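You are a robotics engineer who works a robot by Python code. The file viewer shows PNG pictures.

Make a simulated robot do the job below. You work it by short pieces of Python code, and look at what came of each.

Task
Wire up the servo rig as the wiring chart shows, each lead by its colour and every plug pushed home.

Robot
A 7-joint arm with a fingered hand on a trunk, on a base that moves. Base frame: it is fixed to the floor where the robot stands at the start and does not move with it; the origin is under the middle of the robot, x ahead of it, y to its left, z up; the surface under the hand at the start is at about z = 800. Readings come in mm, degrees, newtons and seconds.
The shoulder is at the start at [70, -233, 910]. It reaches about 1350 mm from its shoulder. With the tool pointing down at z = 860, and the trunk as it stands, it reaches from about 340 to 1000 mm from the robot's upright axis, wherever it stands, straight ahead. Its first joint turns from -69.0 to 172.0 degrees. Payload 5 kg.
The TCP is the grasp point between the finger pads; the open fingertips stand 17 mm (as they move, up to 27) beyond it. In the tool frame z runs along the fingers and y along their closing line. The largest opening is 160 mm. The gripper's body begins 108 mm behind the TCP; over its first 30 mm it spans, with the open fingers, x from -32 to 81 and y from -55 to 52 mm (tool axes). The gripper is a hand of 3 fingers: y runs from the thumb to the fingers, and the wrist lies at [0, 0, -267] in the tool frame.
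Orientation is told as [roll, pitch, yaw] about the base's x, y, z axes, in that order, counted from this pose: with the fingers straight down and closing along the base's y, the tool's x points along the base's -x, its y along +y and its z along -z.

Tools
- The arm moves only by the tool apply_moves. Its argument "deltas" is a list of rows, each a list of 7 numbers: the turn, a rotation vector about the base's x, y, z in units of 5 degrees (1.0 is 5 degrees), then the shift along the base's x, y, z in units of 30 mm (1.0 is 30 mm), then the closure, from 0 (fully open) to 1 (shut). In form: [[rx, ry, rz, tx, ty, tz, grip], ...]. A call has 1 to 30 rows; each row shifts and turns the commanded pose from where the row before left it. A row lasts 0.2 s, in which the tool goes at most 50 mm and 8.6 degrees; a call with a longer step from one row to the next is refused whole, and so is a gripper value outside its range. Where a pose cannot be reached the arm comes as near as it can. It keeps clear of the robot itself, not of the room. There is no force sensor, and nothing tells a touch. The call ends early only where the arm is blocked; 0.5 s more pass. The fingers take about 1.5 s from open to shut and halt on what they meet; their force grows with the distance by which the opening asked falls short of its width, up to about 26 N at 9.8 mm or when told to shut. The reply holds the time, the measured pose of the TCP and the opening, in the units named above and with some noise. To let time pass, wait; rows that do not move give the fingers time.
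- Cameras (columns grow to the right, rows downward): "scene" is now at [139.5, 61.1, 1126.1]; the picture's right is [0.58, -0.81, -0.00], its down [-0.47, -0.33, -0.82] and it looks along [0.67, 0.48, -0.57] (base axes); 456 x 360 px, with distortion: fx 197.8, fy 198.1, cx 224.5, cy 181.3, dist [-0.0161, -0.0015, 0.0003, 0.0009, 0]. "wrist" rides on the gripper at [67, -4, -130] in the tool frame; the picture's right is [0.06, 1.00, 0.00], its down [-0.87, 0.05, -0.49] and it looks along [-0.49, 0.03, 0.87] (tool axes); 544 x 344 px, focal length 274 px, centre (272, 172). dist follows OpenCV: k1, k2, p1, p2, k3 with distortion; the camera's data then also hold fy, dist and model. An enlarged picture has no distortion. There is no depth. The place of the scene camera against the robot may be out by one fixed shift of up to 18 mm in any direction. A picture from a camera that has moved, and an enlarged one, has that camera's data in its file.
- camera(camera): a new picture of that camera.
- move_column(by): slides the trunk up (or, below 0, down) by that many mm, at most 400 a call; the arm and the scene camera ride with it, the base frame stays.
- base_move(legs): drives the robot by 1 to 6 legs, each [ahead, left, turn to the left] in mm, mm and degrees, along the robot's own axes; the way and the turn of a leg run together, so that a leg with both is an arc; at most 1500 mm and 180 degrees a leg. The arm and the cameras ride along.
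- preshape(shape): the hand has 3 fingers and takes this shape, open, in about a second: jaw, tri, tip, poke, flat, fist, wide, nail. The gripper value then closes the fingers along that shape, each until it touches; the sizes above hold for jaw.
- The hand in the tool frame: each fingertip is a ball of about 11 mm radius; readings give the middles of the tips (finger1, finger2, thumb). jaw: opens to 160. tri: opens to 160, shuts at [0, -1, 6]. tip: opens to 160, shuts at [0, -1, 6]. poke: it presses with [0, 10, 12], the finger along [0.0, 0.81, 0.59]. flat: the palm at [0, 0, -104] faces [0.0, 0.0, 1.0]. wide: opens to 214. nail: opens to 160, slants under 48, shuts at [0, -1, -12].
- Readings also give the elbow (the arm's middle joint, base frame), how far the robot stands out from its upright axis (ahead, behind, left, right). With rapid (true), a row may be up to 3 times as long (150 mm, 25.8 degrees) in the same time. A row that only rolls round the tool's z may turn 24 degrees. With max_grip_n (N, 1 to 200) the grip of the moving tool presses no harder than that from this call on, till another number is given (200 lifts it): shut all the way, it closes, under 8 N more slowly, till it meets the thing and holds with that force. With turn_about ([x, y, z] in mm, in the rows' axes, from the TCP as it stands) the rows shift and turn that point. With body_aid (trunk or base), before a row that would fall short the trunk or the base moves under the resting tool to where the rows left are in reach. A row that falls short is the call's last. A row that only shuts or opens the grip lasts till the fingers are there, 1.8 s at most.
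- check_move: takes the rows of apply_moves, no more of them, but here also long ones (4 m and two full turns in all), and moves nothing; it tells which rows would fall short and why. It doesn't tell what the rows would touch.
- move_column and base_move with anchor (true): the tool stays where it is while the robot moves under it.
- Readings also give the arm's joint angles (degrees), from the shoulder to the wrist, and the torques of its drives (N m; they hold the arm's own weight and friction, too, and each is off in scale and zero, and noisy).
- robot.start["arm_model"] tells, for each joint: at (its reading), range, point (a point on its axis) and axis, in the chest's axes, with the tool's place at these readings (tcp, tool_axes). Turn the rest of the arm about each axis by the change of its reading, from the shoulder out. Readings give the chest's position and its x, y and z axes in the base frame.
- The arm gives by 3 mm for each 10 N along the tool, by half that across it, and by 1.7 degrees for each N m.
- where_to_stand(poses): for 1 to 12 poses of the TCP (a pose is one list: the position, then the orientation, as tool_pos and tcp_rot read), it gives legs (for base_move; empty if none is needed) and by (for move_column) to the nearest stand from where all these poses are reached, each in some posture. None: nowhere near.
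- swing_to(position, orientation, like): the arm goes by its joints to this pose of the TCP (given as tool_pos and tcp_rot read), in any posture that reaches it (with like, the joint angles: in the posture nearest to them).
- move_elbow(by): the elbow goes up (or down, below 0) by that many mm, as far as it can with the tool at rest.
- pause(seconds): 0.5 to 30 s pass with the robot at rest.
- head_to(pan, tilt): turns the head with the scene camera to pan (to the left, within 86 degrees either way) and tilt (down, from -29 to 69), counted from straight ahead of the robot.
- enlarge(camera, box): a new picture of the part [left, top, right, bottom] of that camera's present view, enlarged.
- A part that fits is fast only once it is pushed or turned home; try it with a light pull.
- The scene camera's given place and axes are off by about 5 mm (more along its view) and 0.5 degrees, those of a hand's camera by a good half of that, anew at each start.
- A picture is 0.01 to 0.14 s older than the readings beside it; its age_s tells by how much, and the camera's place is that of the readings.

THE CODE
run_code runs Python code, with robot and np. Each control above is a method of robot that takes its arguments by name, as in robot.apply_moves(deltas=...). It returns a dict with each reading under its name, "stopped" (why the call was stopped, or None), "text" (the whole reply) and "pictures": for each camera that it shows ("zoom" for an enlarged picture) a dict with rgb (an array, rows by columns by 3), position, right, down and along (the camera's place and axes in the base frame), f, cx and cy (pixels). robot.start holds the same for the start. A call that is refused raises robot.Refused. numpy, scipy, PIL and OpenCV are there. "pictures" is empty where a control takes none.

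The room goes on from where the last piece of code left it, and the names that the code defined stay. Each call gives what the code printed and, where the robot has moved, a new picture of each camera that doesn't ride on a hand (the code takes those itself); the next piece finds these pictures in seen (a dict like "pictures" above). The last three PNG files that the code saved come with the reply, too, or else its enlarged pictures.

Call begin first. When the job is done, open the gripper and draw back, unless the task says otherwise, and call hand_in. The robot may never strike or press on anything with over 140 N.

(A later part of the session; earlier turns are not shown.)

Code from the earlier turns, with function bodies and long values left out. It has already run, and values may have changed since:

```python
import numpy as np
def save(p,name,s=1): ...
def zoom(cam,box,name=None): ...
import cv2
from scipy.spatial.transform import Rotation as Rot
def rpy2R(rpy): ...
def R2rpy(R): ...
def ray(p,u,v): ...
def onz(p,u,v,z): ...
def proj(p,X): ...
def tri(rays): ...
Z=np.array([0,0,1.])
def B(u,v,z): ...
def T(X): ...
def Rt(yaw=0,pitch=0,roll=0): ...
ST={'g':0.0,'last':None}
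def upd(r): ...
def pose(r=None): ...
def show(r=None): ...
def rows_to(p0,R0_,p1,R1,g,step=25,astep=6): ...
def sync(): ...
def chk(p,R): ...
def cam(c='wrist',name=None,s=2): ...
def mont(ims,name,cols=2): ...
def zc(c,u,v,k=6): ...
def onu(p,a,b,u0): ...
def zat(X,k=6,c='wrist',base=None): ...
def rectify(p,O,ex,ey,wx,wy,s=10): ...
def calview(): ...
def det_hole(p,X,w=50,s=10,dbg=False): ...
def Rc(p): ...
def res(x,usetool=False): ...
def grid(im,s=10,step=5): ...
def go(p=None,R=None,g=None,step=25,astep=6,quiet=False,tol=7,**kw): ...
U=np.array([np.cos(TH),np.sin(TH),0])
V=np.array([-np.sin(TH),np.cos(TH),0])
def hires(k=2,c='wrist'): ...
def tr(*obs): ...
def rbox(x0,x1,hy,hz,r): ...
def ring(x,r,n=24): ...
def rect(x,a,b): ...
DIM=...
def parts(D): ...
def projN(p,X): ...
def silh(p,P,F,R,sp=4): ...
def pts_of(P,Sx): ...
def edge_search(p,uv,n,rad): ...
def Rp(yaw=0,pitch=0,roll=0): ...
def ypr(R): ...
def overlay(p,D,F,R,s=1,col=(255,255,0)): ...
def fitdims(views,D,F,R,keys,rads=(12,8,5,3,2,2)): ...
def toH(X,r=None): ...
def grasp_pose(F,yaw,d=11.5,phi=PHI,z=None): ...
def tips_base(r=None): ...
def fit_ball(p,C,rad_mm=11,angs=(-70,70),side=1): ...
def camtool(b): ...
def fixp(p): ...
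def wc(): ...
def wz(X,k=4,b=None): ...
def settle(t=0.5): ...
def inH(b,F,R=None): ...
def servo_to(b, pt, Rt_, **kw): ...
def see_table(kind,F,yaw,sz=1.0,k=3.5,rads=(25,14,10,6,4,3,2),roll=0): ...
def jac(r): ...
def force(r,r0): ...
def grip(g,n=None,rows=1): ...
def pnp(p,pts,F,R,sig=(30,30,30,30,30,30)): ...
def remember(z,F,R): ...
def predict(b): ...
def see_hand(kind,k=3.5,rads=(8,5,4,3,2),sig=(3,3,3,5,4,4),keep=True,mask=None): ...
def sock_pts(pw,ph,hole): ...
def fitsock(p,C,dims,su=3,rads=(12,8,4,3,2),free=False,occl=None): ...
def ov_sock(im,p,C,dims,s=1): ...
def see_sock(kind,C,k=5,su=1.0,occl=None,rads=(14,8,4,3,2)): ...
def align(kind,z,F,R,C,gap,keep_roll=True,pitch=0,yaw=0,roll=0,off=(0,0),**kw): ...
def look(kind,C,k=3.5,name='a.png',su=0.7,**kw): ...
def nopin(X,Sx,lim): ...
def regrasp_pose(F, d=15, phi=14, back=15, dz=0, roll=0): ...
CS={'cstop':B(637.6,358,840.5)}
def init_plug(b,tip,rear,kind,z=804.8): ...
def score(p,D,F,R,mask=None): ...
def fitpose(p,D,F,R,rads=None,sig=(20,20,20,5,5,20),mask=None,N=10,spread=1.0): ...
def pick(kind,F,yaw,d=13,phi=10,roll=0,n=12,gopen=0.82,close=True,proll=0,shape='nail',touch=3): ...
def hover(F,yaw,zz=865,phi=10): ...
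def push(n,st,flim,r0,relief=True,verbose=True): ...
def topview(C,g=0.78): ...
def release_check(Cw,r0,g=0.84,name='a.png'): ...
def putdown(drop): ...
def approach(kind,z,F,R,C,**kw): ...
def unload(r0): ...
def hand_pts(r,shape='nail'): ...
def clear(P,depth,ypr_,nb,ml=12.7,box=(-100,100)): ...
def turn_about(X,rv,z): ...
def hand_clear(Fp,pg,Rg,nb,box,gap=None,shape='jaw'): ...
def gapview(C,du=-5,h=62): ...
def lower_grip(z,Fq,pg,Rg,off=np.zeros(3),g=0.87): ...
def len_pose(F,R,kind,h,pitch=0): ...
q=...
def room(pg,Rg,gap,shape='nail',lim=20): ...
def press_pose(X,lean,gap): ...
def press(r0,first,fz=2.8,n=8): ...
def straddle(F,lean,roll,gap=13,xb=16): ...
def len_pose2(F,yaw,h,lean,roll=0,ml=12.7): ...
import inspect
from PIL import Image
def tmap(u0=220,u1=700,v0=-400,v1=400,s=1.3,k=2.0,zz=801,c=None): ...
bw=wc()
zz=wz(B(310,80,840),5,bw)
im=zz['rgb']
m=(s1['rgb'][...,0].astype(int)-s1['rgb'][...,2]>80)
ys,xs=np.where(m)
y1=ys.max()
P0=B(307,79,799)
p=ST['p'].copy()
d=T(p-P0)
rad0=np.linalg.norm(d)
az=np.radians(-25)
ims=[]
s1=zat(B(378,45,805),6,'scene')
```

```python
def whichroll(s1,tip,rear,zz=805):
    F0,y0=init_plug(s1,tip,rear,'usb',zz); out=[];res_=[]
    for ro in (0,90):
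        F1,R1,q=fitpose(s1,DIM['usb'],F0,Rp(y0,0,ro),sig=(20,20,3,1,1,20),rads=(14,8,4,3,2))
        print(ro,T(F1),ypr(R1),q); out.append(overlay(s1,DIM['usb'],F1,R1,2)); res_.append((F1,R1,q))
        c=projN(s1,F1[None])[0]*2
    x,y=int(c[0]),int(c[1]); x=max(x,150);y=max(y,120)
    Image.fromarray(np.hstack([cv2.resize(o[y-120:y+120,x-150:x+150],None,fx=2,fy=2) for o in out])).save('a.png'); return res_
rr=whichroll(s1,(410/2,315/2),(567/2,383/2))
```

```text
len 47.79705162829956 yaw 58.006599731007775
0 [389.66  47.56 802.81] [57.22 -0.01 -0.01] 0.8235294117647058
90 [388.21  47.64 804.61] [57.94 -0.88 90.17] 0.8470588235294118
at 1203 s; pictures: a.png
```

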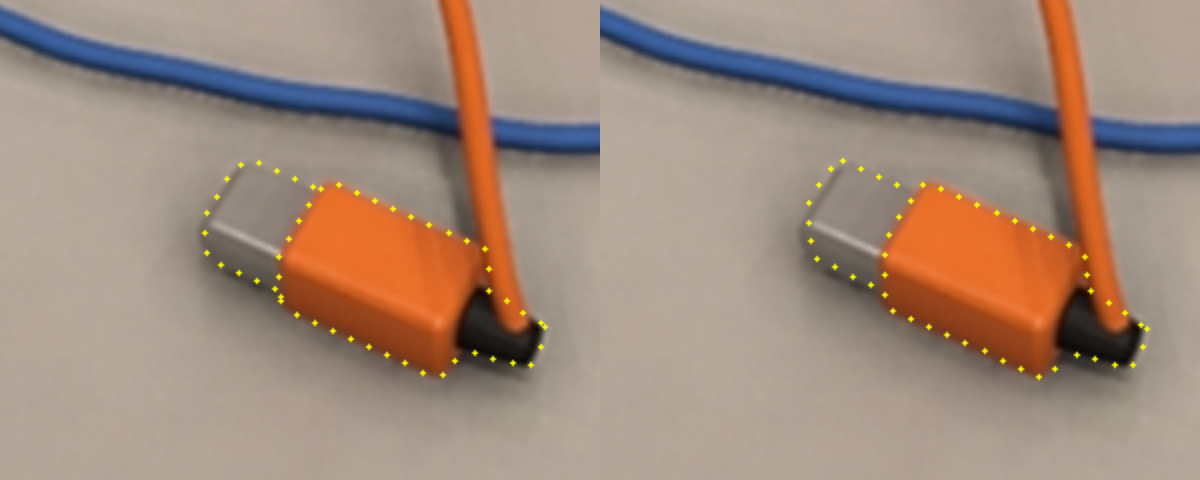

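```python
go(B(440,0,1135),step=8,quiet=True)
go(B(410,10,1200),step=6,quiet=True)
go(B(340,60,1200),step=6)
robot.pause(seconds=15); settle()
bw=wc(); zz=wz(B(300,80,850),5,bw); im=zz['rgb']
s1=zat(B(302,80,840),6,'scene')
Image.fromarray(np.hstack([im,cv2.resize(s1['rgb'],(436,344))])).save('s.png')
m=(s1['rgb'][...,0].astype(int)-s1['rgb'][...,2]>80); ys,xs=np.where(m); y1=ys.max(); print(y1,xs[ys>y1-15].mean(), T(onu(s1,xs[ys>y1-15].mean(),y1,295)))
```

```text
t 1213.0 uvz [ 340.25   61.38 1199.5 ] rpy [  0.1  -0.3 -22.2] gap 7.0 j [ 153.   24. -111.  120.  -66.   52.  119.] stop None
   err [ 0.25  1.38 -0.5 ] [-0.11 -0.28  0.  ]
190 238.56050955414014 [295.    76.2  839.53]
at 1229 s; pictures: scene, s.png
```

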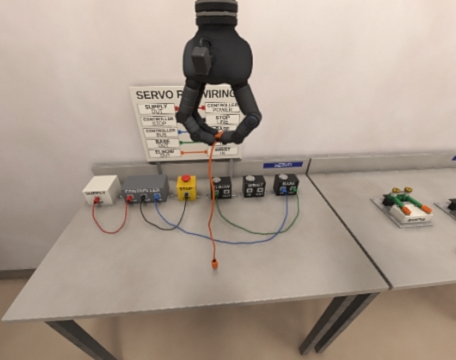

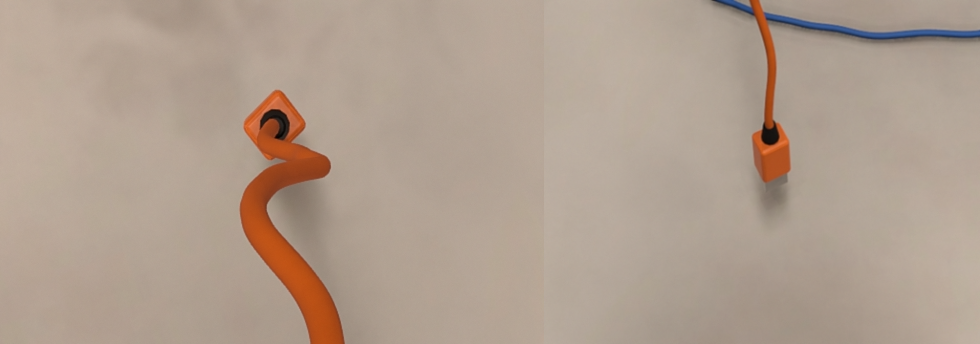

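```python
def hangfit(zz,ztop):
    im=zz['rgb']
    return [T(onz(zz,a,b,ztop)) for a,b in [(277,89),(307,124),(272,161),(243,126)]]
c=np.array(hangfit(zz,866)); print(c)
for i in range(4):
    d=c[(i+1)%4]-c[i]; print(np.linalg.norm(d),np.degrees(np.arctan2(d[1],d[0])))
Pc=c.mean(0); print(Pc, T(ST['p']))
```

```text
[[281.08  87.46 866.  ]
 [292.6   93.11 866.  ]
 [298.6   80.12 866.  ]
 [286.97  74.84 866.  ]]
12.8287359460702 26.10674292364489
14.305284634782872 -65.1986566163789
12.771053596932264 -155.56862063165212
13.930669962089052 115.02598815424625
[289.81  83.88 866.  ] [ 340.   60. 1200.]
at 1229 s; pictures: none, as the robot has not moved
```

```python
Ph=B(289.8,83.9,1200); Q=Rot.from_rotvec([0,0,-42],degrees=True).as_matrix()
pn=Ph+Q@(ST['p']-Ph)+B(5,0,0); print(T(pn)); print(chk(pn,Q@ST['R']))
go(pn,Q@ST['R'],step=4,astep=3)
robot.pause(seconds=10); settle()
bw=wc(); zz=wz(B(295,84,860),6,bw); im=zz['rgb']
s1=zat(B(297,84,840),6,'scene')
Image.fromarray(np.hstack([im,cv2.resize(s1['rgb'],(436,344))])).save('s.png')
```

```text
[ 316.11   32.55 1200.  ]
every row is in reach
fingertips at the last pose, as now bent (base frame): [[287.0, 151.0, 1211.0], [311.0, 132.0, 1211.0], [278.0, 121.0, 1212.0]]
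t 1232.3 uvz [ 317.59   33.87 1199.7 ] rpy [  0.1  -0.1 -64.1] gap 7.0 j [ 152.   28. -107.  124.  -70.   52.  160.] stop None
   err [ 1.48  1.32 -0.3 ] [-0.09 -0.04  0.1 ]
at 1243 s; pictures: scene, s.png
```

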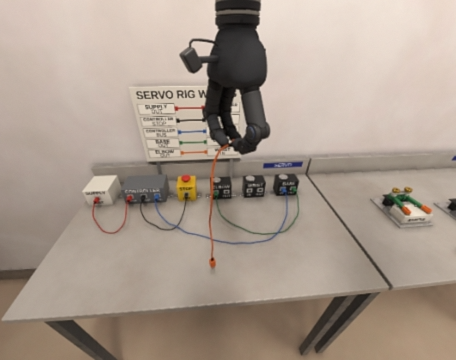

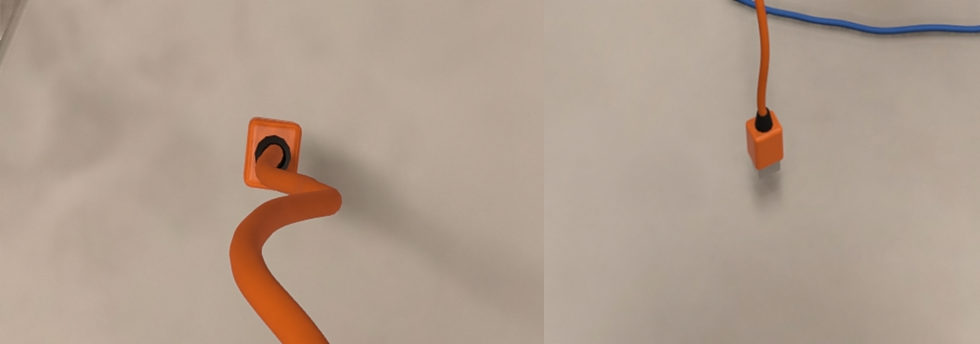

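```python
c=np.array([T(onz(zz,a,b,866)) for a,b in [(249,117),(302,122),(297,190),(244,185)]]); print(c)
for i in range(4):
    d=c[(i+1)%4]-c[i]; print(np.linalg.norm(d),np.degrees(np.arctan2(d[1],d[0])))
go(ST['p']+B(-14,0,0),step=2,quiet=True); robot.pause(seconds=4)
go(B(*T(ST['p'])[:2],1168),step=4,quiet=True)
ims=[];ws=[]
def snap(X):
    ims.append(zat(X,6,'scene')['rgb'][60:300,108:348]); ws.append(wz(X,6)['rgb'][52:292,152:392])
X=B(285,84,820); snap(X)
pS=ST['p'].copy(); dd=np.cos(np.radians(22))*U+np.sin(np.radians(22))*V
for s_,h_ in [(2,4),(7,8),(14,12)]:
    go(pS+dd*s_-h_*Z,step=2,quiet=True); snap(X)
Image.fromarray(np.vstack([np.hstack(ims),np.hstack(ws)])).save('s.png')
```

```text
[[285.84  88.66 866.  ]
 [297.77  94.2  866.  ]
 [304.32  80.7  866.  ]
 [292.17  75.08 866.  ]]
13.150478298562856 24.90817622734539
15.00495285105681 -64.11073541370769
13.3901112514214 -155.1786405013064
14.982473940237371 114.97434616073691
at 1255 s; pictures: scene, s.png
```

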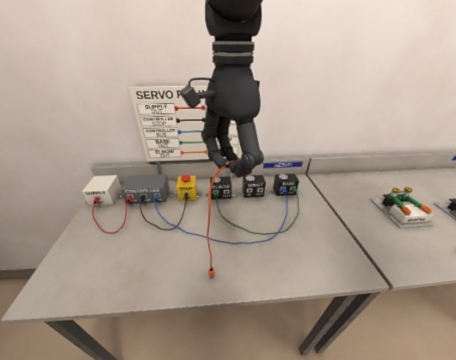

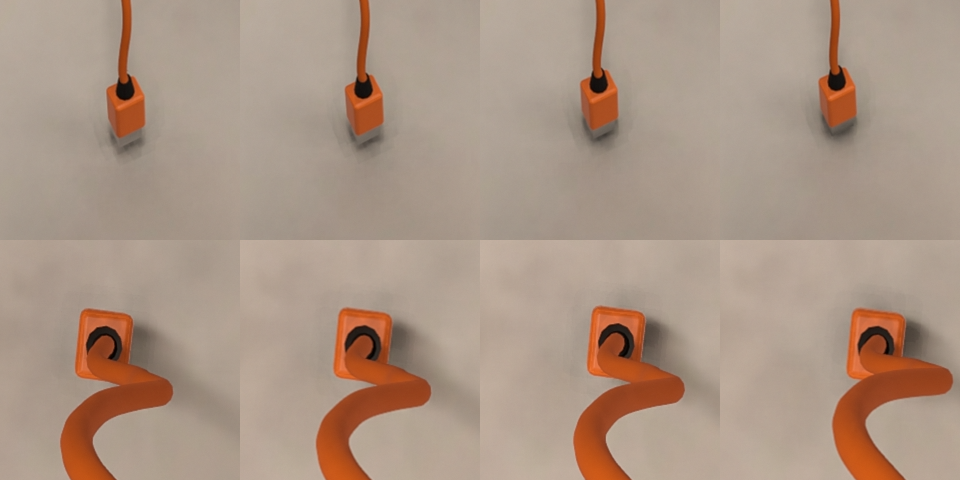

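```python
ims=[];ws=[];X=B(300,90,815)
for s_,h_ in [(26,14),(38,17),(50,21),(62,28)]:
    go(pS+dd*s_-h_*Z,step=3,quiet=True); snap(X)
Image.fromarray(np.vstack([np.hstack(ims),np.hstack(ws)])).save('s.png')
```

```text
at 1261 s; pictures: scene, s.png
```

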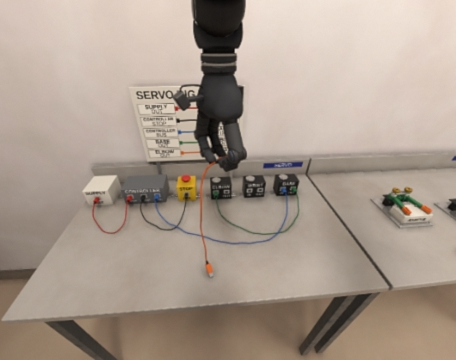

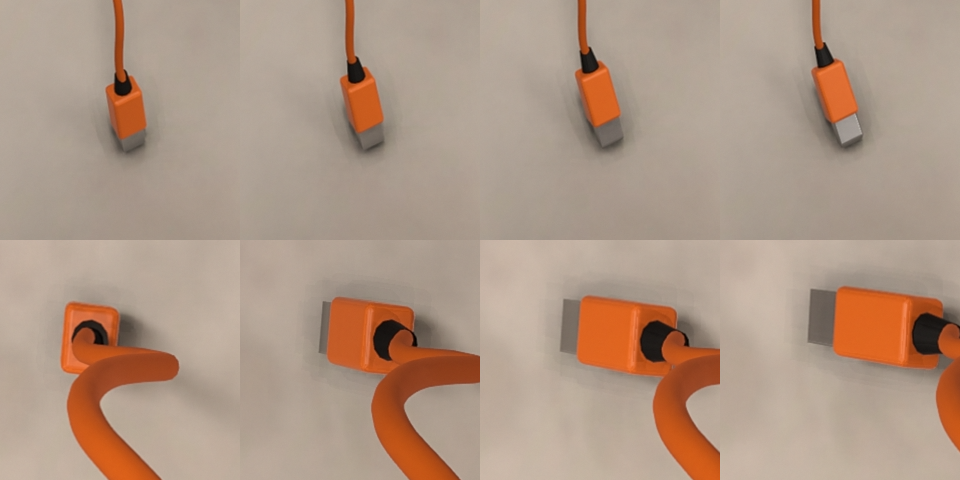

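```python
ims=[];ws=[];X=B(315,95,810)
for s_,h_ in [(78,42),(96,58),(120,74)]:
    go(pS+dd*s_-h_*Z,step=3,quiet=True); snap(X)
print(T(ST['p']))
go(B(470,55,1065),Rt(-45),step=6,astep=3); snap(X)
Image.fromarray(np.vstack([np.hstack(ims),np.hstack(ws)])).save('s.png')
```

```text
[ 413.38   77.5  1094.  ]
t 1270.1 uvz [ 470.9   57.4 1063.8] rpy [ -0.2  -0.2 -45. ] gap 7.0 j [ 139.   21. -119.  114.  -64.   38.  135.] stop None
   err [ 0.9  2.4 -1.2] [-0.28 -0.   -0.  ]
at 1270 s; pictures: scene, s.png
```

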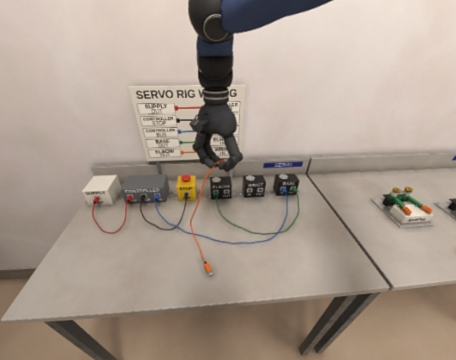

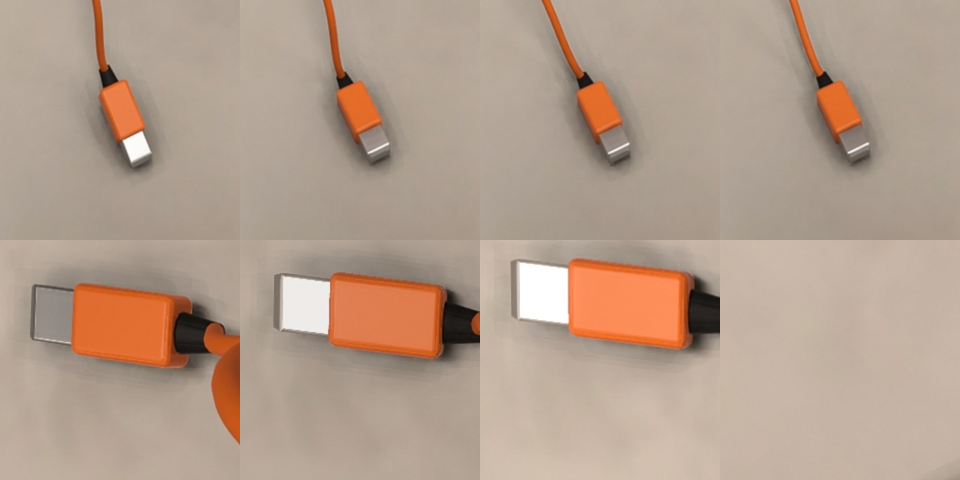

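```python
go(B(510,25,1015),Rt(-25),step=8,astep=3)
r=upd(robot.move_column(by=-110,anchor=True)); sync(); show()
go(B(545,-30,945),Rt(-8),step=8,astep=3)
go(B(560,-84,865),Rt(9),step=8,astep=3); r0=settle()
z,F,R=see_hand('usb',3.5,rads=(14,8,5,3,2),sig=(4,4,2,10,4,6))
mont([overlay(z,DIM['usb'],F,R)],'a.png')
b=wc(); Image.fromarray(b['rgb']).resize((1088,688)).save('w.png')
Image.fromarray(tmap(k=1.6)).save('m.png')
```

```text
t 1272.3 uvz [ 511.36   27.43 1012.7 ] rpy [ -0.2  -0.3 -24.8] gap 7.0 j [ 137.   21. -125.  112.  -60.   34.  111.] stop None
   err [ 1.36  2.43 -2.3 ] [-0.31 -0.19  0.2 ]
t 1275.2 uvz [ 511.04   27.43 1013.6 ] rpy [ -0.3  -0.4 -25. ] gap 7.0 j [ 144.   20. -124.  107.  -65.   44.  106.] stop None
t 1277.9 uvz [544.3  -29.87 944.5 ] rpy [ 0.5  0.2 -8. ] gap 7.0 j [ 140.   24. -128.  107.  -64.   38.   85.] stop None
   err [-0.7   0.13 -0.5 ] [ 0.52  0.13 -0.  ]
t 1280.9 uvz [559.89 -84.18 864.3 ] rpy [0.4 0.1 8.9] gap 7.0 j [ 132.   30. -127.  108.  -66.   29.   64.] stop None
   err [-0.11 -0.18 -0.7 ] [ 0.38  0.16 -0.1 ]
plug [584.57 -83.41 872.19] [ 0.26  0.22 -2.51] q 0.7 inH [25.62 -3.64  7.63] [-8.7   0.06 -2.9 ]
at 1281 s; pictures: scene, a.png, w.png, m.png
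```

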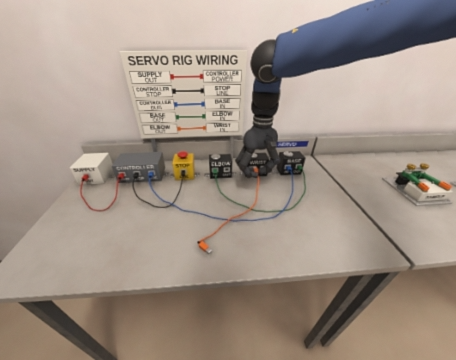

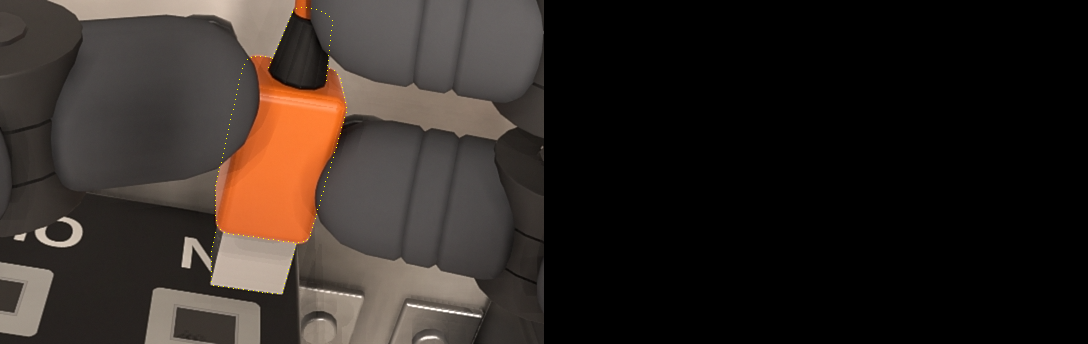

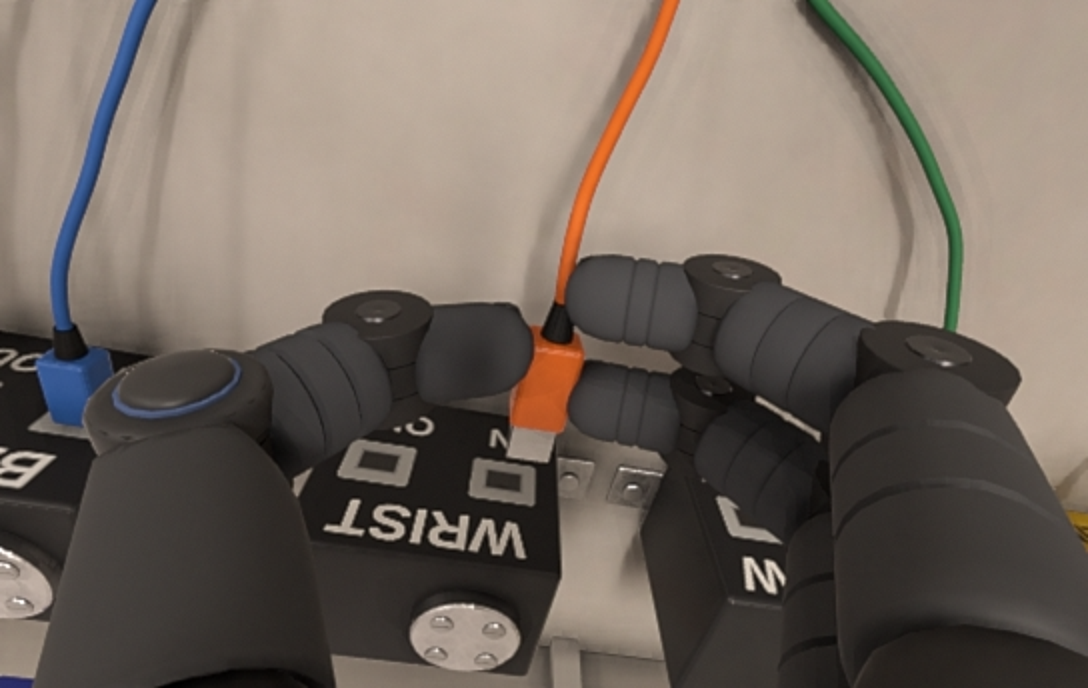

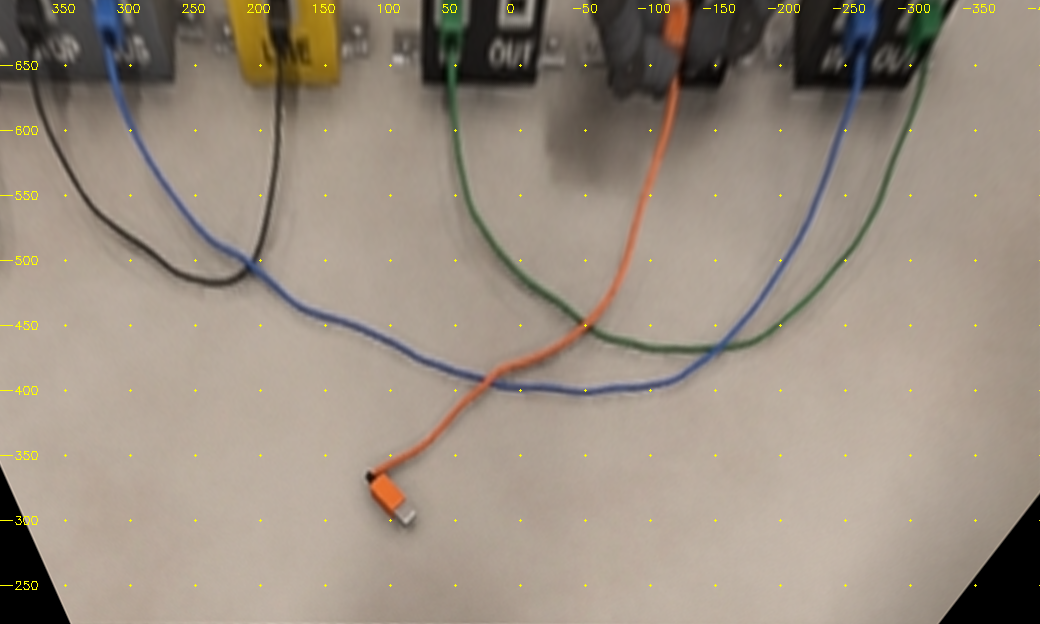

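```python
C=onu(b,503/2,482/2,638.5); print(T(C))
zs,C=see_sock('usb',C,su=10)
align('usb',z,F,R,C,16,keep_roll=False,pitch=1.0,roll=0); settle()
z,F,R=see_hand('usb',3.5)
z,F,R,C,e=approach('usb',z,F,R,C,keep_roll=False,pitch=1.0,roll=0)
print(e)
```

```text
[638.5 -84.3 841.5]
sock [638.53 -84.15 840.97] q 0.85
t 1283.2 uvz [583.33 -83.52 833.9 ] rpy [2.6 0.4 9. ] gap 7.0 j [ 128.   31. -126.  105.  -65.   28.   61.] stop None
   err [-1.83  0.77 -0.46] [-0.    0.01  0.28]
plug [609.69 -82.62 840.34] [ 0.27  0.82 -0.32] q 0.69 inH [25.55 -3.62  7.75] [-8.66 -0.02 -2.96]
sock [638.37 -82.81 839.26] q 0.75
t 1284.5 uvz [597.18 -83.75 833.3 ] rpy [3.  0.6 8.6] gap 7.0 j [ 127.   30. -126.  103.  -65.   29.   60.] stop None
   err [ 0.07  0.57 -0.28] [0.04 0.08 0.14]
plug [622.99 -83.6  840.29] [-0.09  1.18  0.05] q 0.65 inH [25.46 -3.67  7.87] [-8.79  0.22 -2.88]
sock [639.42 -83.44 840.14] q 0.6 | tip-sock [-3.73 -0.18 -0.11] F-sock [-16.43  -0.16   0.15]
[-3.73 -0.18 -0.11]
at 1285 s; pictures: scene, a.png
```

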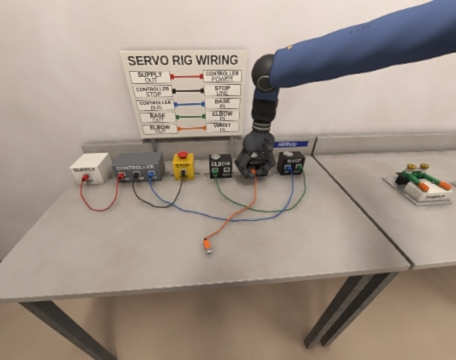

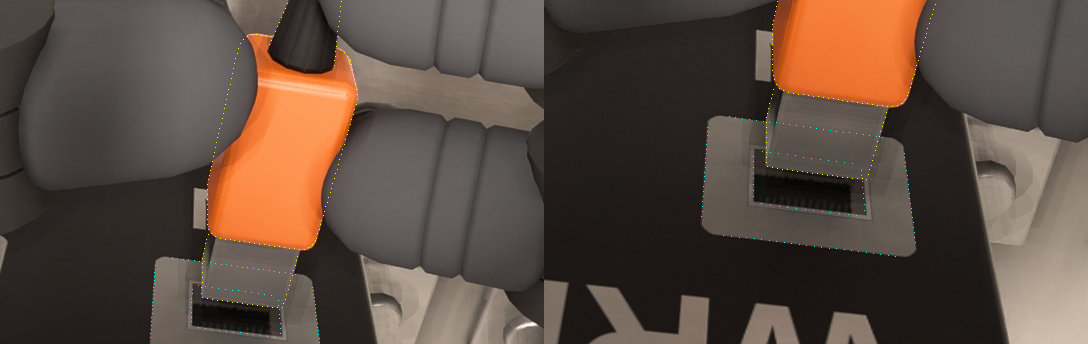

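```python
go(ST['p']-e[1]*V-e[2]*Z,quiet=True); r0=settle()
print(push(6,1.5,8,r0))
z,F,R,C2=look('usb',C,su=0.7,k=4)
```

```text
F [-0.26  0.04 -0.55] tcp [598.18 -84.89 833.62] 7.0
  F [-0.34  0.23 -0.04] tcp [598.29 -82.79 833.77] 7.0
  F [-0.27  0.05 -0.53] tcp [599.78 -83.32 834.38] 7.0
  F [-2.61 -0.37 -1.44] tcp [602.05 -83.76 834.85] 6.0
  F [-3.52 -0.87 -1.02] tcp [602.27 -84.28 833.7 ] 5.9
  F [-2.88 -0.59 -1.64] tcp [604.79 -83.55 834.17] 5.9
False
plug [630.92 -83.72 841.22] [-0.92 -2.77  0.62] q 0.48 inH [25.75 -3.67  7.47] [-9.34 -3.76 -2.39]
sock [639.32 -83.9  840.56] q 0.54 | tip-sock [ 4.29 -0.02  1.28] F-sock [-8.4   0.18  0.66]
at 1292 s; pictures: scene, a.png
```

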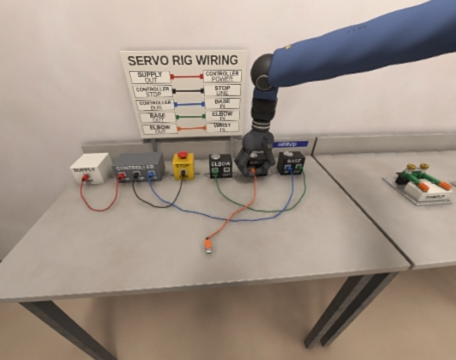

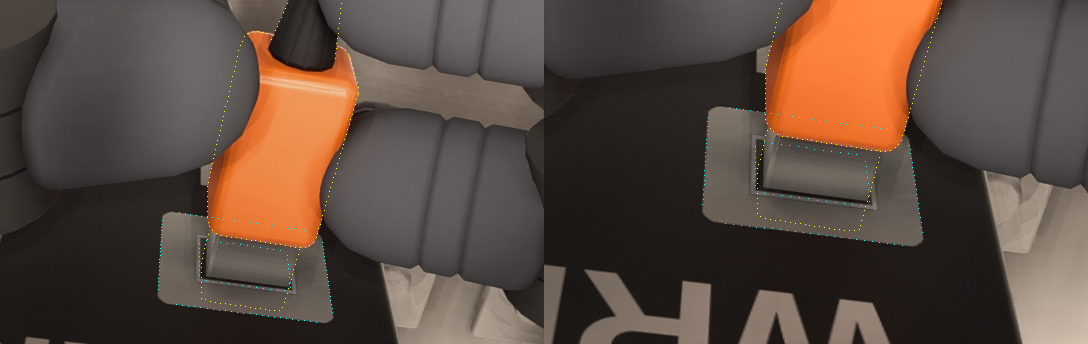

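```python
grip(1.0,18,2); r=settle(); print(force(r,r0))
print(push(14,1.3,23,r0))
z,F,R,C2=look('usb',C2,su=0.7,k=4)
```

```text
gap 5.3 [[14.9, 11.1, -12.7], [-15.4, 13.1, -11.9], [0.2, -17.7, -13.0]]
[-2.83 -1.   -0.81]
  F [-3.93 -0.68 -0.61] tcp [605.22 -83.6  834.02] 5.2
  F [-7.98 -1.12 -0.2 ] tcp [606.43 -83.91 833.67] 5.2
  F [-8.81 -0.66  1.21] tcp [606.65 -84.   833.58] 5.2
  F [-12.01  -0.87  -0.13] tcp [607.5  -85.22 832.81] 5.2
  F [-14.65  -0.88   0.22] tcp [607.82 -84.59 833.66] 5.2
  F [-16.15  -0.7    0.84] tcp [608.23 -84.61 833.66] 5.2
  F [-13.4   -0.54  -0.22] tcp [609.13 -84.77 834.12] 5.2
  F [-11.46  -0.67  -0.21] tcp [611.8  -84.41 833.59] 5.2
  F [-16.23  -2.72   0.42] tcp [611.91 -84.17 833.55] 5.1
  F [-20.27  -1.44   2.52] tcp [612.21 -84.29 833.23] 5.2
  F [-23.93  -2.98   1.69] tcp [613.69 -84.08 833.46] 5.2
True
plug [638.84 -84.15 840.69] [ 0.13 -2.9   0.82] q 0.41 inH [24.8  -3.39  7.65] [-8.21 -3.85 -2.22]
sock [639.5  -84.26 839.94] q 0.26 | tip-sock [12.02  0.14  1.39] F-sock [-0.66  0.11  0.75]
at 1303 s; pictures: scene, a.png
```

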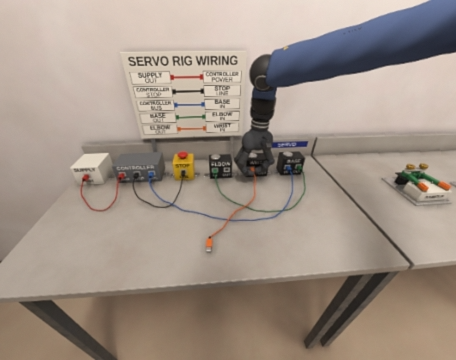

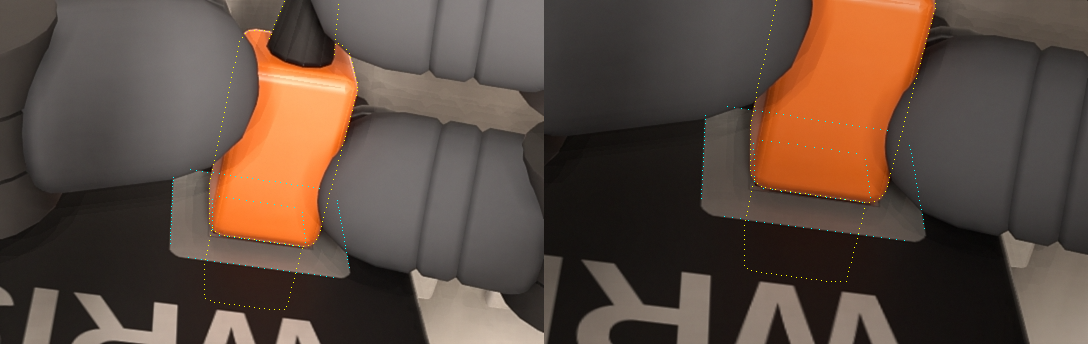

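```python
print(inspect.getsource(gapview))
unload(r0); grip(0.86,8); 
go(ST['p']+B(-2,0,15),step=4,quiet=True); go(ST['p']+B(-8,0,75),step=15)
CS['win']=C2.copy()
g_,im=gapview(C2,90)
Image.fromarray(im).save('g.png')
```

```text
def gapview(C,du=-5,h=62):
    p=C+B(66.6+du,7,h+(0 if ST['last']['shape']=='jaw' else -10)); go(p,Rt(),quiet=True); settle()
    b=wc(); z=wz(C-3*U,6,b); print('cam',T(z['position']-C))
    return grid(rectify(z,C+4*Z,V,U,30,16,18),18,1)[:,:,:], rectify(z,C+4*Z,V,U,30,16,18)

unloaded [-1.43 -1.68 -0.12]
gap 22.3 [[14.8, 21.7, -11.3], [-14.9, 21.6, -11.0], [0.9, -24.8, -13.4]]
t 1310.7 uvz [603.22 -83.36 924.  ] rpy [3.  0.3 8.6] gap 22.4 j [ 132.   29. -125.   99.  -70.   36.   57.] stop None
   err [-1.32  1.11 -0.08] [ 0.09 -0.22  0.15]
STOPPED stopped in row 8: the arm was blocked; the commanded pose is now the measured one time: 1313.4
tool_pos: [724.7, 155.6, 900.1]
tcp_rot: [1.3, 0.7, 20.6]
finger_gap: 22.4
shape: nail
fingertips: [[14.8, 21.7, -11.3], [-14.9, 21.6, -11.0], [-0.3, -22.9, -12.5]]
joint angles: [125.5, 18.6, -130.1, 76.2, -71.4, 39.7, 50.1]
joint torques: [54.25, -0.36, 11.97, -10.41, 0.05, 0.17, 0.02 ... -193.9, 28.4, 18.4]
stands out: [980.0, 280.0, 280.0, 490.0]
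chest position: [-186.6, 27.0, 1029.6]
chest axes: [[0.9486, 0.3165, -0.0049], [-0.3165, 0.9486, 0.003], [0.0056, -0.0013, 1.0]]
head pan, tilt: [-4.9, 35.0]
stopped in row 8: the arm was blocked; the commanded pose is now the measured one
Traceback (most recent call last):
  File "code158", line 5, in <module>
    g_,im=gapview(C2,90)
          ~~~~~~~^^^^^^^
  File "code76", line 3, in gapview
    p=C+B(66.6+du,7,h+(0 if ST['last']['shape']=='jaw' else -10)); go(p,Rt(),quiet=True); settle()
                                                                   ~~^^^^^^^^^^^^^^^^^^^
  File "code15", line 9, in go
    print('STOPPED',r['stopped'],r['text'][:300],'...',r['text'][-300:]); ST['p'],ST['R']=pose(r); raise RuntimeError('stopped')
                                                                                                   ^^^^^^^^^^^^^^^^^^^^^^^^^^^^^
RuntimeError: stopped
at 1313 s; pictures: scene
```

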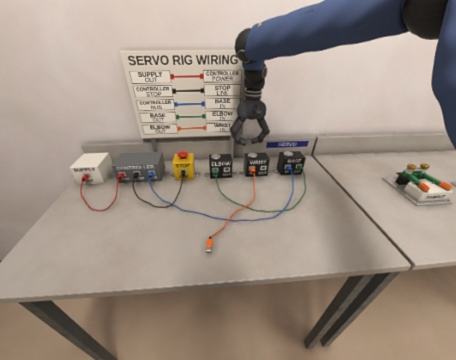

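```python
sync(); show()
go(B(690,-80,925),Rt(),step=10); settle()
for uu in (736,750,760,770,780,796):
    zz_=924+(892-924)*(uu-603)/(796-603)
    print(uu,room(B(uu,-79,zz_),Rt(2),22,lim=8))
s1=zat(B(760,60,950),2.2,'scene'); Image.fromarray(s1['rgb']).resize((912,720),Image.BICUBIC).save('s.png')
Image.fromarray(wc()['rgb']).resize((1088,688)).save('w.png')
```

```text
t 1313.9 uvz [736.32 -84.15 900.  ] rpy [1.1 0.7 2. ] gap 22.4 j [ 126.   19. -130.   76.  -71.   40.   50.] stop None
t 1316.1 uvz [690.98 -79.97 927.1 ] rpy [0.3 0.3 0. ] gap 22.4 j [ 129.   22. -127.   84.  -73.   37.   56.] stop None
   err [0.98 0.03 2.1 ] [ 0.3  0.3 -0. ]
736 {'plate-chart': 1.1, 'wrist-chart': -3.9}
750 {'palm-chart': 1.1, 'plate-chart': -5.6, 'wrist-chart': -6.2}
760 {'fing-post1': 3.8, 'fing-chart': -1.2, 'palm-chart': -8.6, 'plate-chart': -8.6, 'wrist-chart': -7.9}
770 {'fing-post1': -3.4, 'fing-chart': -8.2, 'palm-chart': -8.6, 'plate-chart': 0.8, 'plate-wall': 5.8, 'wrist-chart': -8.5, 'wrist-wall': 0.0}
780 {'fing-post1': -5.0, 'fing-chart': -8.7, 'palm-chart': -8.6, 'plate-wall': -4.2, 'wrist-chart': -8.2, 'wrist-wall': -10.0}
796 {'fing-back': 3.5, 'fing-post1': -2.6, 'fing-chart': -7.8, 'fing-wall': 3.3, 'palm-chart': -4.6, 'palm-wall': -7.0, 'plate-wall': -20.2, 'wrist-chart': -7.2, 'wrist-wall': -26.0}
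at 1317 s; pictures: scene, s.png, w.png
```

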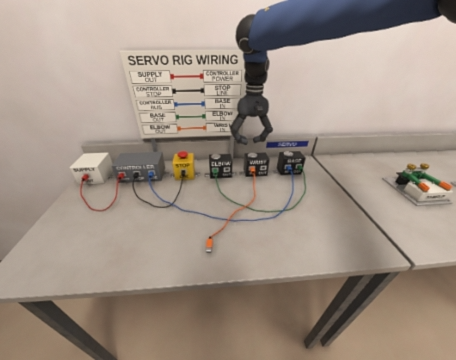

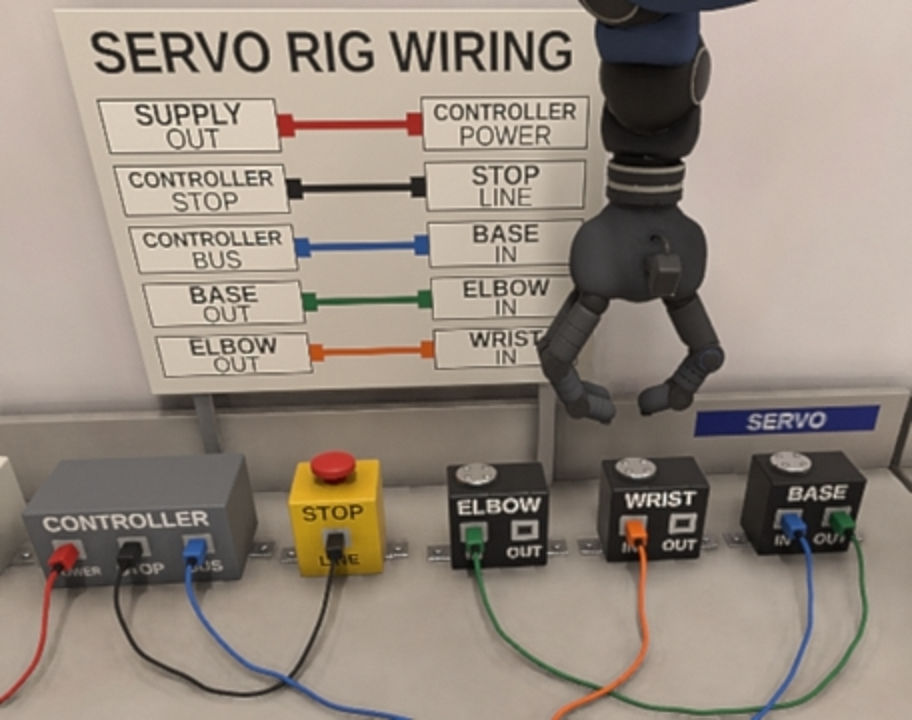

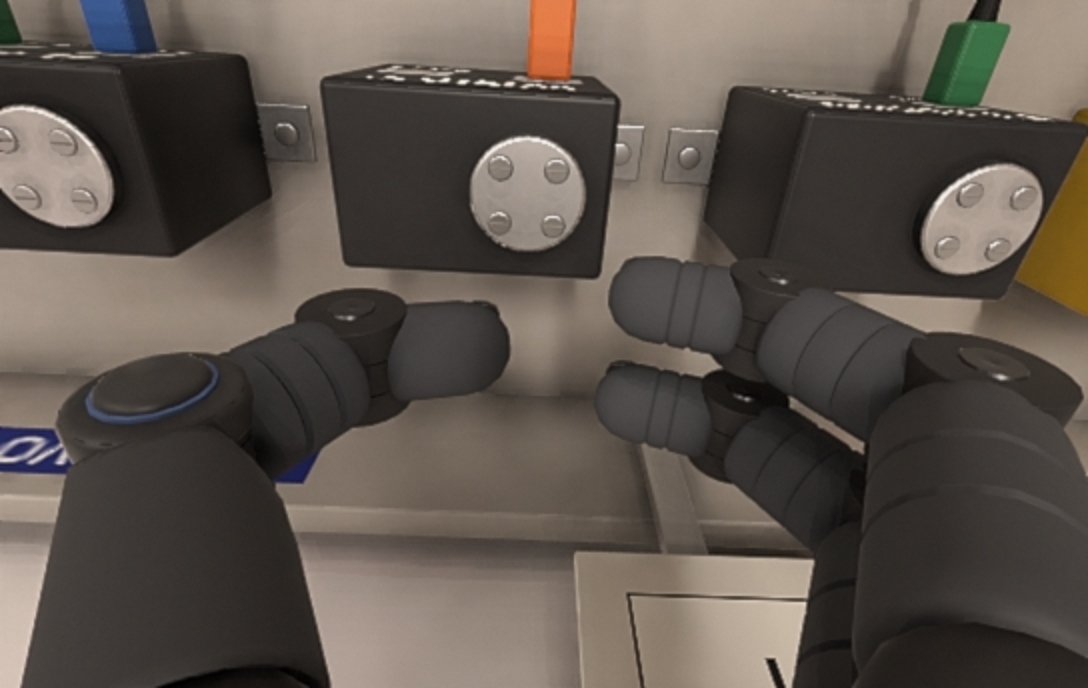

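```python
def gapview(C,*,du=-5,h=90):
    p=C+B(66.6+du,7,h+(0 if ST['last']['shape']=='jaw' else -10))
    p0=ST['p']
    for t in np.linspace(0.1,1,8):
        rm=room(p0+(p-p0)*t,Rt(),ST['last']['finger_gap'],ST['last']['shape'],lim=10)
        if rm: raise RuntimeError('too close %s %s'%(T(p0+(p-p0)*t),rm))
    go(p,Rt(),quiet=True,step=15); settle()
    b=wc(); z=wz(C-3*U,6,b); print('cam',T(z['position']-C))
    return grid(rectify(z,C+4*Z,V,U,30,16,18),18,1)[:,:,:], rectify(z,C+4*Z,V,U,30,16,18)
g_,im=gapview(C2,h=90)
Image.fromarray(im).save('g.png')
```

```text
cam [ -2.83  -2.11 210.25]
at 1318 s; pictures: scene, g.png
```

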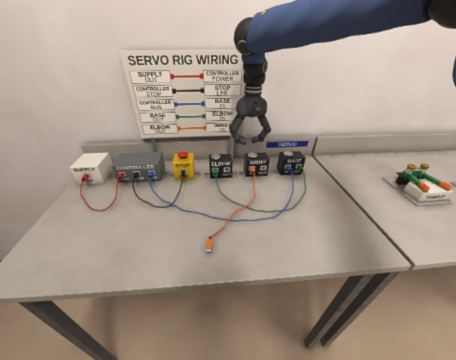

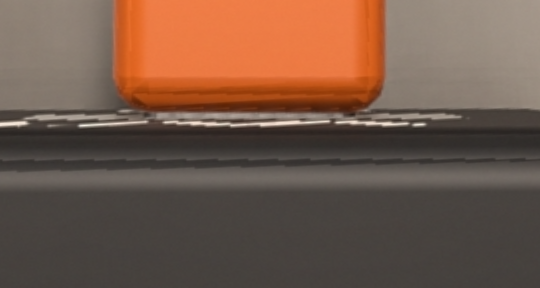

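```python
print({k:T(v) for k,v in CS.items()})
```

```text
{'cstop': array([637.6, 358. , 840.5]), 'line': array([638.87, 182.4 , 841.31]), 'ein': array([638.96,  60.19, 839.95]), 'bin': array([ 638.6 , -230.39,  840.05]), 'bout': array([ 639.6 , -275.04,  839.9 ]), 'bus': array([637.8 , 302.74, 840.19]), 'sup': array([638.08, 541.46, 840.52]), 'pow': array([637.41, 412.83, 841.26]), 'win': array([639.5 , -84.26, 839.94])}
at 1318 s; pictures: none, as the robot has not moved
```

```python
Cw=CS['win'].copy(); Fq=Cw-0.4*U
pg,Rg=regrasp_pose(Fq,15,14,12,2,0)
print(T(pg),hand_clear(Fq,pg,Rg,98,(-66,23),gap=12), room(pg,Rg,21,'jaw',lim=12))
go(B(595,-80,935),step=20)
upd(robot.preshape(shape='jaw')); grip(0.87,20); sync()
go(pg+B(-4,0,60),Rg,step=12); go(pg+B(-2,0,28),step=8); settle()
b=wc(); z=wz(Fq-8*U,4,b)
F,R,q=fitpose(z,DIM['usb'],Fq,Rp(),sig=(4,4,2,1,1,2),rads=(20,14,8,4,3,2),mask=nopin)
print(T(F),ypr(R),q)
mont([overlay(z,DIM['usb'],F,R)],'a.png'); Image.fromarray(b['rgb']).resize((1088,688)).save('w.png')
```

```text
[612.9  -86.08 845.32] [(np.float64(41.9), np.float64(4.6)), (np.float64(41.9), np.float64(4.2))] {'fing-wrist': 2.9}
t 1319.3 uvz [595.8  -80.33 936.2 ] rpy [0.4 0.  0.1] gap 22.4 j [ 133.   28. -123.  100.  -73.   35.   66.] stop None
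   err [ 0.8  -0.33  1.2 ] [0.4 0.  0.1]
gap 20.3 [[15.1, 15.1, 3.8], [-14.7, 14.5, 4.1], [-0.4, -17.5, 2.9]]
t 1324.9 uvz [609.76 -86.82 906.  ] rpy [ -3.1 -12.   14.4] gap 20.3 j [ 134.   32. -124.  108.  -66.   19.   59.] stop None
   err [ 0.86 -0.75  0.68] [-0.06 -0.39  0.07]
t 1326.2 uvz [611.34 -85.88 871.7 ] rpy [ -2.9 -11.9  14.3] gap 20.3 j [ 131.   32. -124.  109.  -65.   17.   60.] stop None
   err [ 0.44  0.2  -1.62] [ 0.11 -0.24  0.01]
Traceback (most recent call last):
  File "code162", line 8, in <module>
    F,R,q=fitpose(z,DIM['usb'],Fq,Rp(),sig=(4,4,2,1,1,2),rads=(20,14,8,4,3,2),mask=nopin)
          ~~~~~~~^^^^^^^^^^^^^^^^^^^^^^^^^^^^^^^^^^^^^^^^^^^^^^^^^^^^^^^^^^^^^^^^^^^^^^^^
  File "code41", line 11, in fitpose
    F1,R1,q=fitpose0(p,D,F,R,rads=rads or (14,8,4,3,2),sig=sig,mask=mask);c.append((score(p,D,F1,R1,mask),F1,R1,q))
            ~~~~~~~~^^^^^^^^^^^^^^^^^^^^^^^^^^^^^^^^^^^^^^^^^^^^^^^^^^^^^
  File "code20", line 13, in fitpose
    if mask is not None: w=w*mask(X,Sx)
                             ~~~~^^^^^^
TypeError: nopin() missing 1 required positional argument: 'lim'
at 1327 s; pictures: scene, 2724_zoom.png
```

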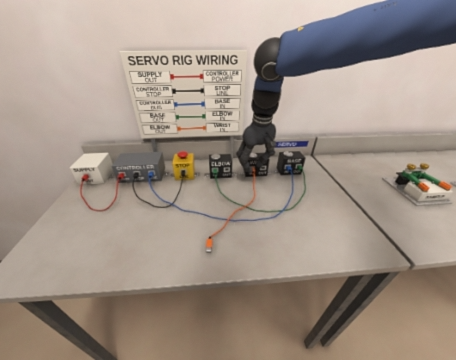

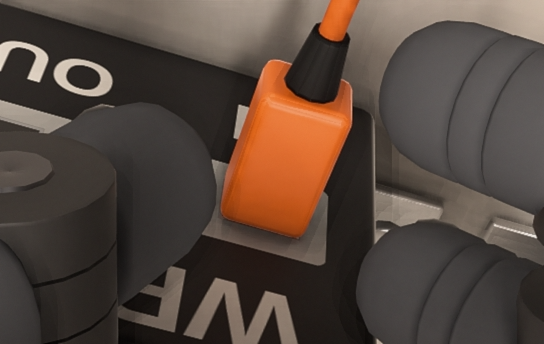

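```python
mk=lambda X,Sx:nopin(X,Sx,0.2)
F,R,q=fitpose(z,DIM['usb'],Fq,Rp(),sig=(4,4,1.5,1,1,2),rads=(20,14,8,4,3,2),mask=mk)
print(T(F),ypr(R),q)
mont([overlay(z,DIM['usb'],F,R)],'a.png')
```

```text
[637.93 -83.5  842.01] [-0.18 -0.37  0.07] 0.7598425196850394
at 1327 s; pictures: a.png
```

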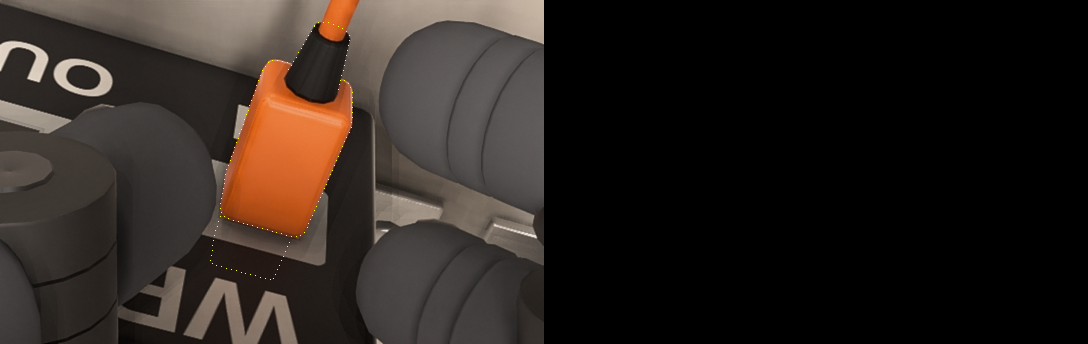

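```python
Fq=F.copy(); pg,Rg=regrasp_pose(Fq,15.5,14,12,2,0)
r0=lower_grip(z,Fq,pg,Rg)
grip(1.0,22,4); r=settle(); print(force(r,r0))
z,F,R=see_hand('usb',4,rads=(14,8,4,3,2),sig=(3,3,1.5,1,1,2),mask=mk); o1=overlay(z,DIM['usb'],F,R)
print(push(12,1.3,26,r0))
z,F,R=see_hand('usb',4,rads=(14,8,4,3,2),sig=(3,3,1.5,1,1,2),mask=mk)
mont([o1,overlay(z,DIM['usb'],F,R)],'a.png')
```

```text
gap 20.3 [[14.7, 21.2, 5.4], [-14.9, 21.3, 6.8], [-0.1, -22.0, 5.1]]
[ 0.5  -0.19 -0.53]
[ 0.51 -0.09 -0.74]
[ 0.27  0.12 -0.96]
gap 6.0 [[15.6, 13.1, 6.3], [-15.1, 14.4, 5.7], [-0.3, -14.7, 5.2]]
[-1.11 -1.14 -0.81]
plug [637.56 -84.73 841.01] [0.83 0.15 0.1 ] q 0.52 inH [ 24.81  -3.83 -11.33] [-13.09  12.41   0.24]
  F [-3.51 -1.03  0.01] tcp [610.89 -86.94 846.63] 6.0
  F [-6.51 -1.17 -0.65] tcp [611.37 -86.19 846.19] 6.0
  F [-10.29  -1.19   1.8 ] tcp [612.45 -85.16 846.96] 6.1
  F [-13.64  -1.29   1.26] tcp [613.13 -87.2  846.96] 6.1
  F [-17.61  -0.83   0.67] tcp [613.46 -87.26 847.03] 6.1
  F [-21.72  -0.89   0.1 ] tcp [612.53 -86.67 847.52] 6.1
  F [-26.48  -3.15   0.14] tcp [612.78 -86.61 847.5 ] 6.1
True
plug [638.37 -84.15 841.64] [ 0.37  0.83 -0.17] q 0.5 inH [ 23.77  -3.38 -10.88] [-13.62  12.42  -0.06]
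at 1340 s; pictures: scene, a.png
```

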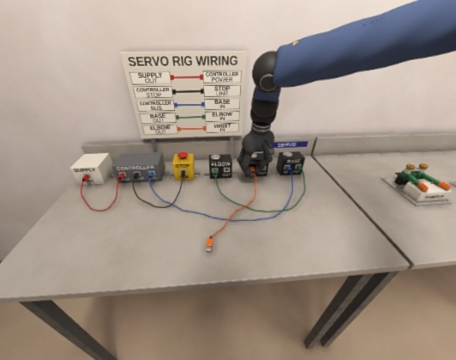

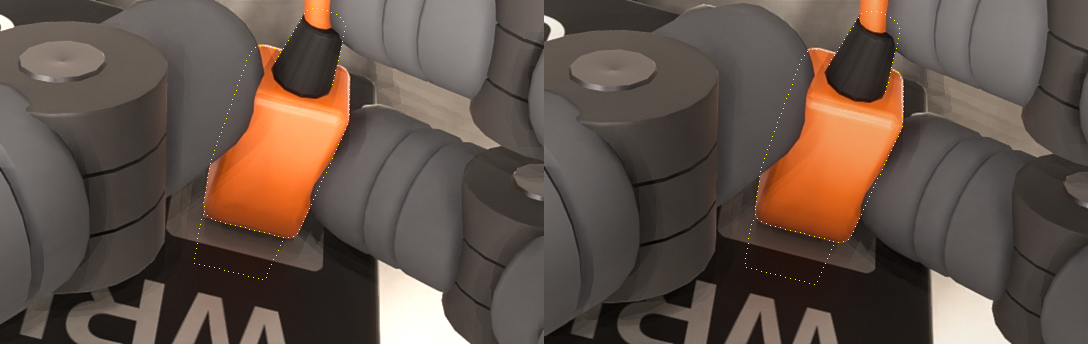

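```python
unload(r0); grip(0.87,8)
go(ST['p']+B(-3,0,18),step=4,quiet=True); go(ST['p']+B(-8,0,72),step=15)
go(ST['p'],Rt(),quiet=True)
g_,im=gapview(CS['win'],h=85)
g_,im2=gapview(CS['win'],du=-3,h=85)
Image.fromarray(np.hstack([im,im2])).save('g.png')
```

```text
unloaded [-3.78 -1.44 -0.95]
gap 21.3 [[14.9, 20.6, 7.0], [-14.5, 21.3, 5.7], [0.5, -23.0, 5.3]]
t 1347.2 uvz [603.57 -84.21 936.3 ] rpy [ -2.9 -11.7  14.2] gap 21.8 j [ 135.   32. -123.  108.  -68.   22.   58.] stop None
   err [ 0.51  2.11 -0.93] [ 0.11 -0.3  -0.18]
cam [ -6.05  -0.08 213.37]
cam [ -3.11  -0.12 212.37]
at 1352 s; pictures: scene, g.png
```

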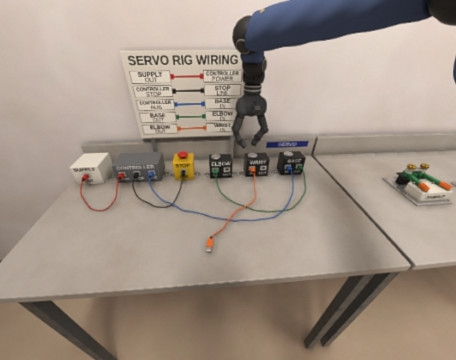

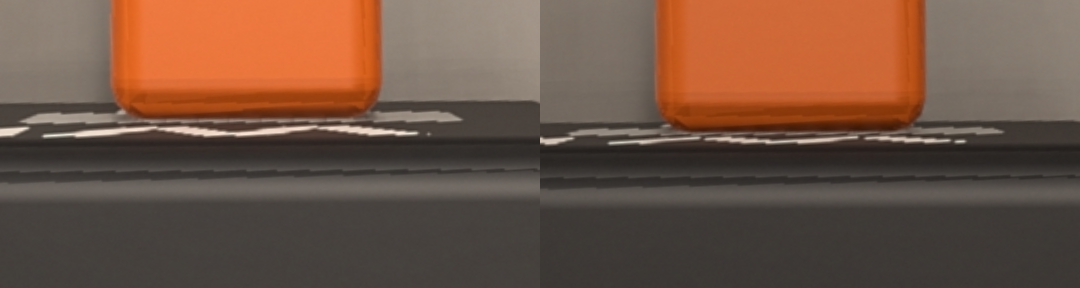

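```python
go(B(560,-40,960),Rt(0),step=25)
upd(robot.preshape(shape='nail')); grip(0.8,12); sync()
s1=zat(B(325,95,805),6,'scene')
Image.fromarray(s1['rgb']).resize((912,720),Image.BICUBIC).save('s.png')
```

```text
t 1353.6 uvz [558.82 -40.66 960.  ] rpy [-0.3 -0.4 -0.1] gap 21.8 j [ 137.   26. -123.  104.  -71.   37.   72.] stop None
   err [-1.18 -0.66  0.  ] [-0.3 -0.4 -0.1]
gap 32.4 [[14.4, 26.3, -11.3], [-14.5, 25.8, -10.8], [0.0, -29.4, -12.8]]
at 1358 s; pictures: scene, s.png
```

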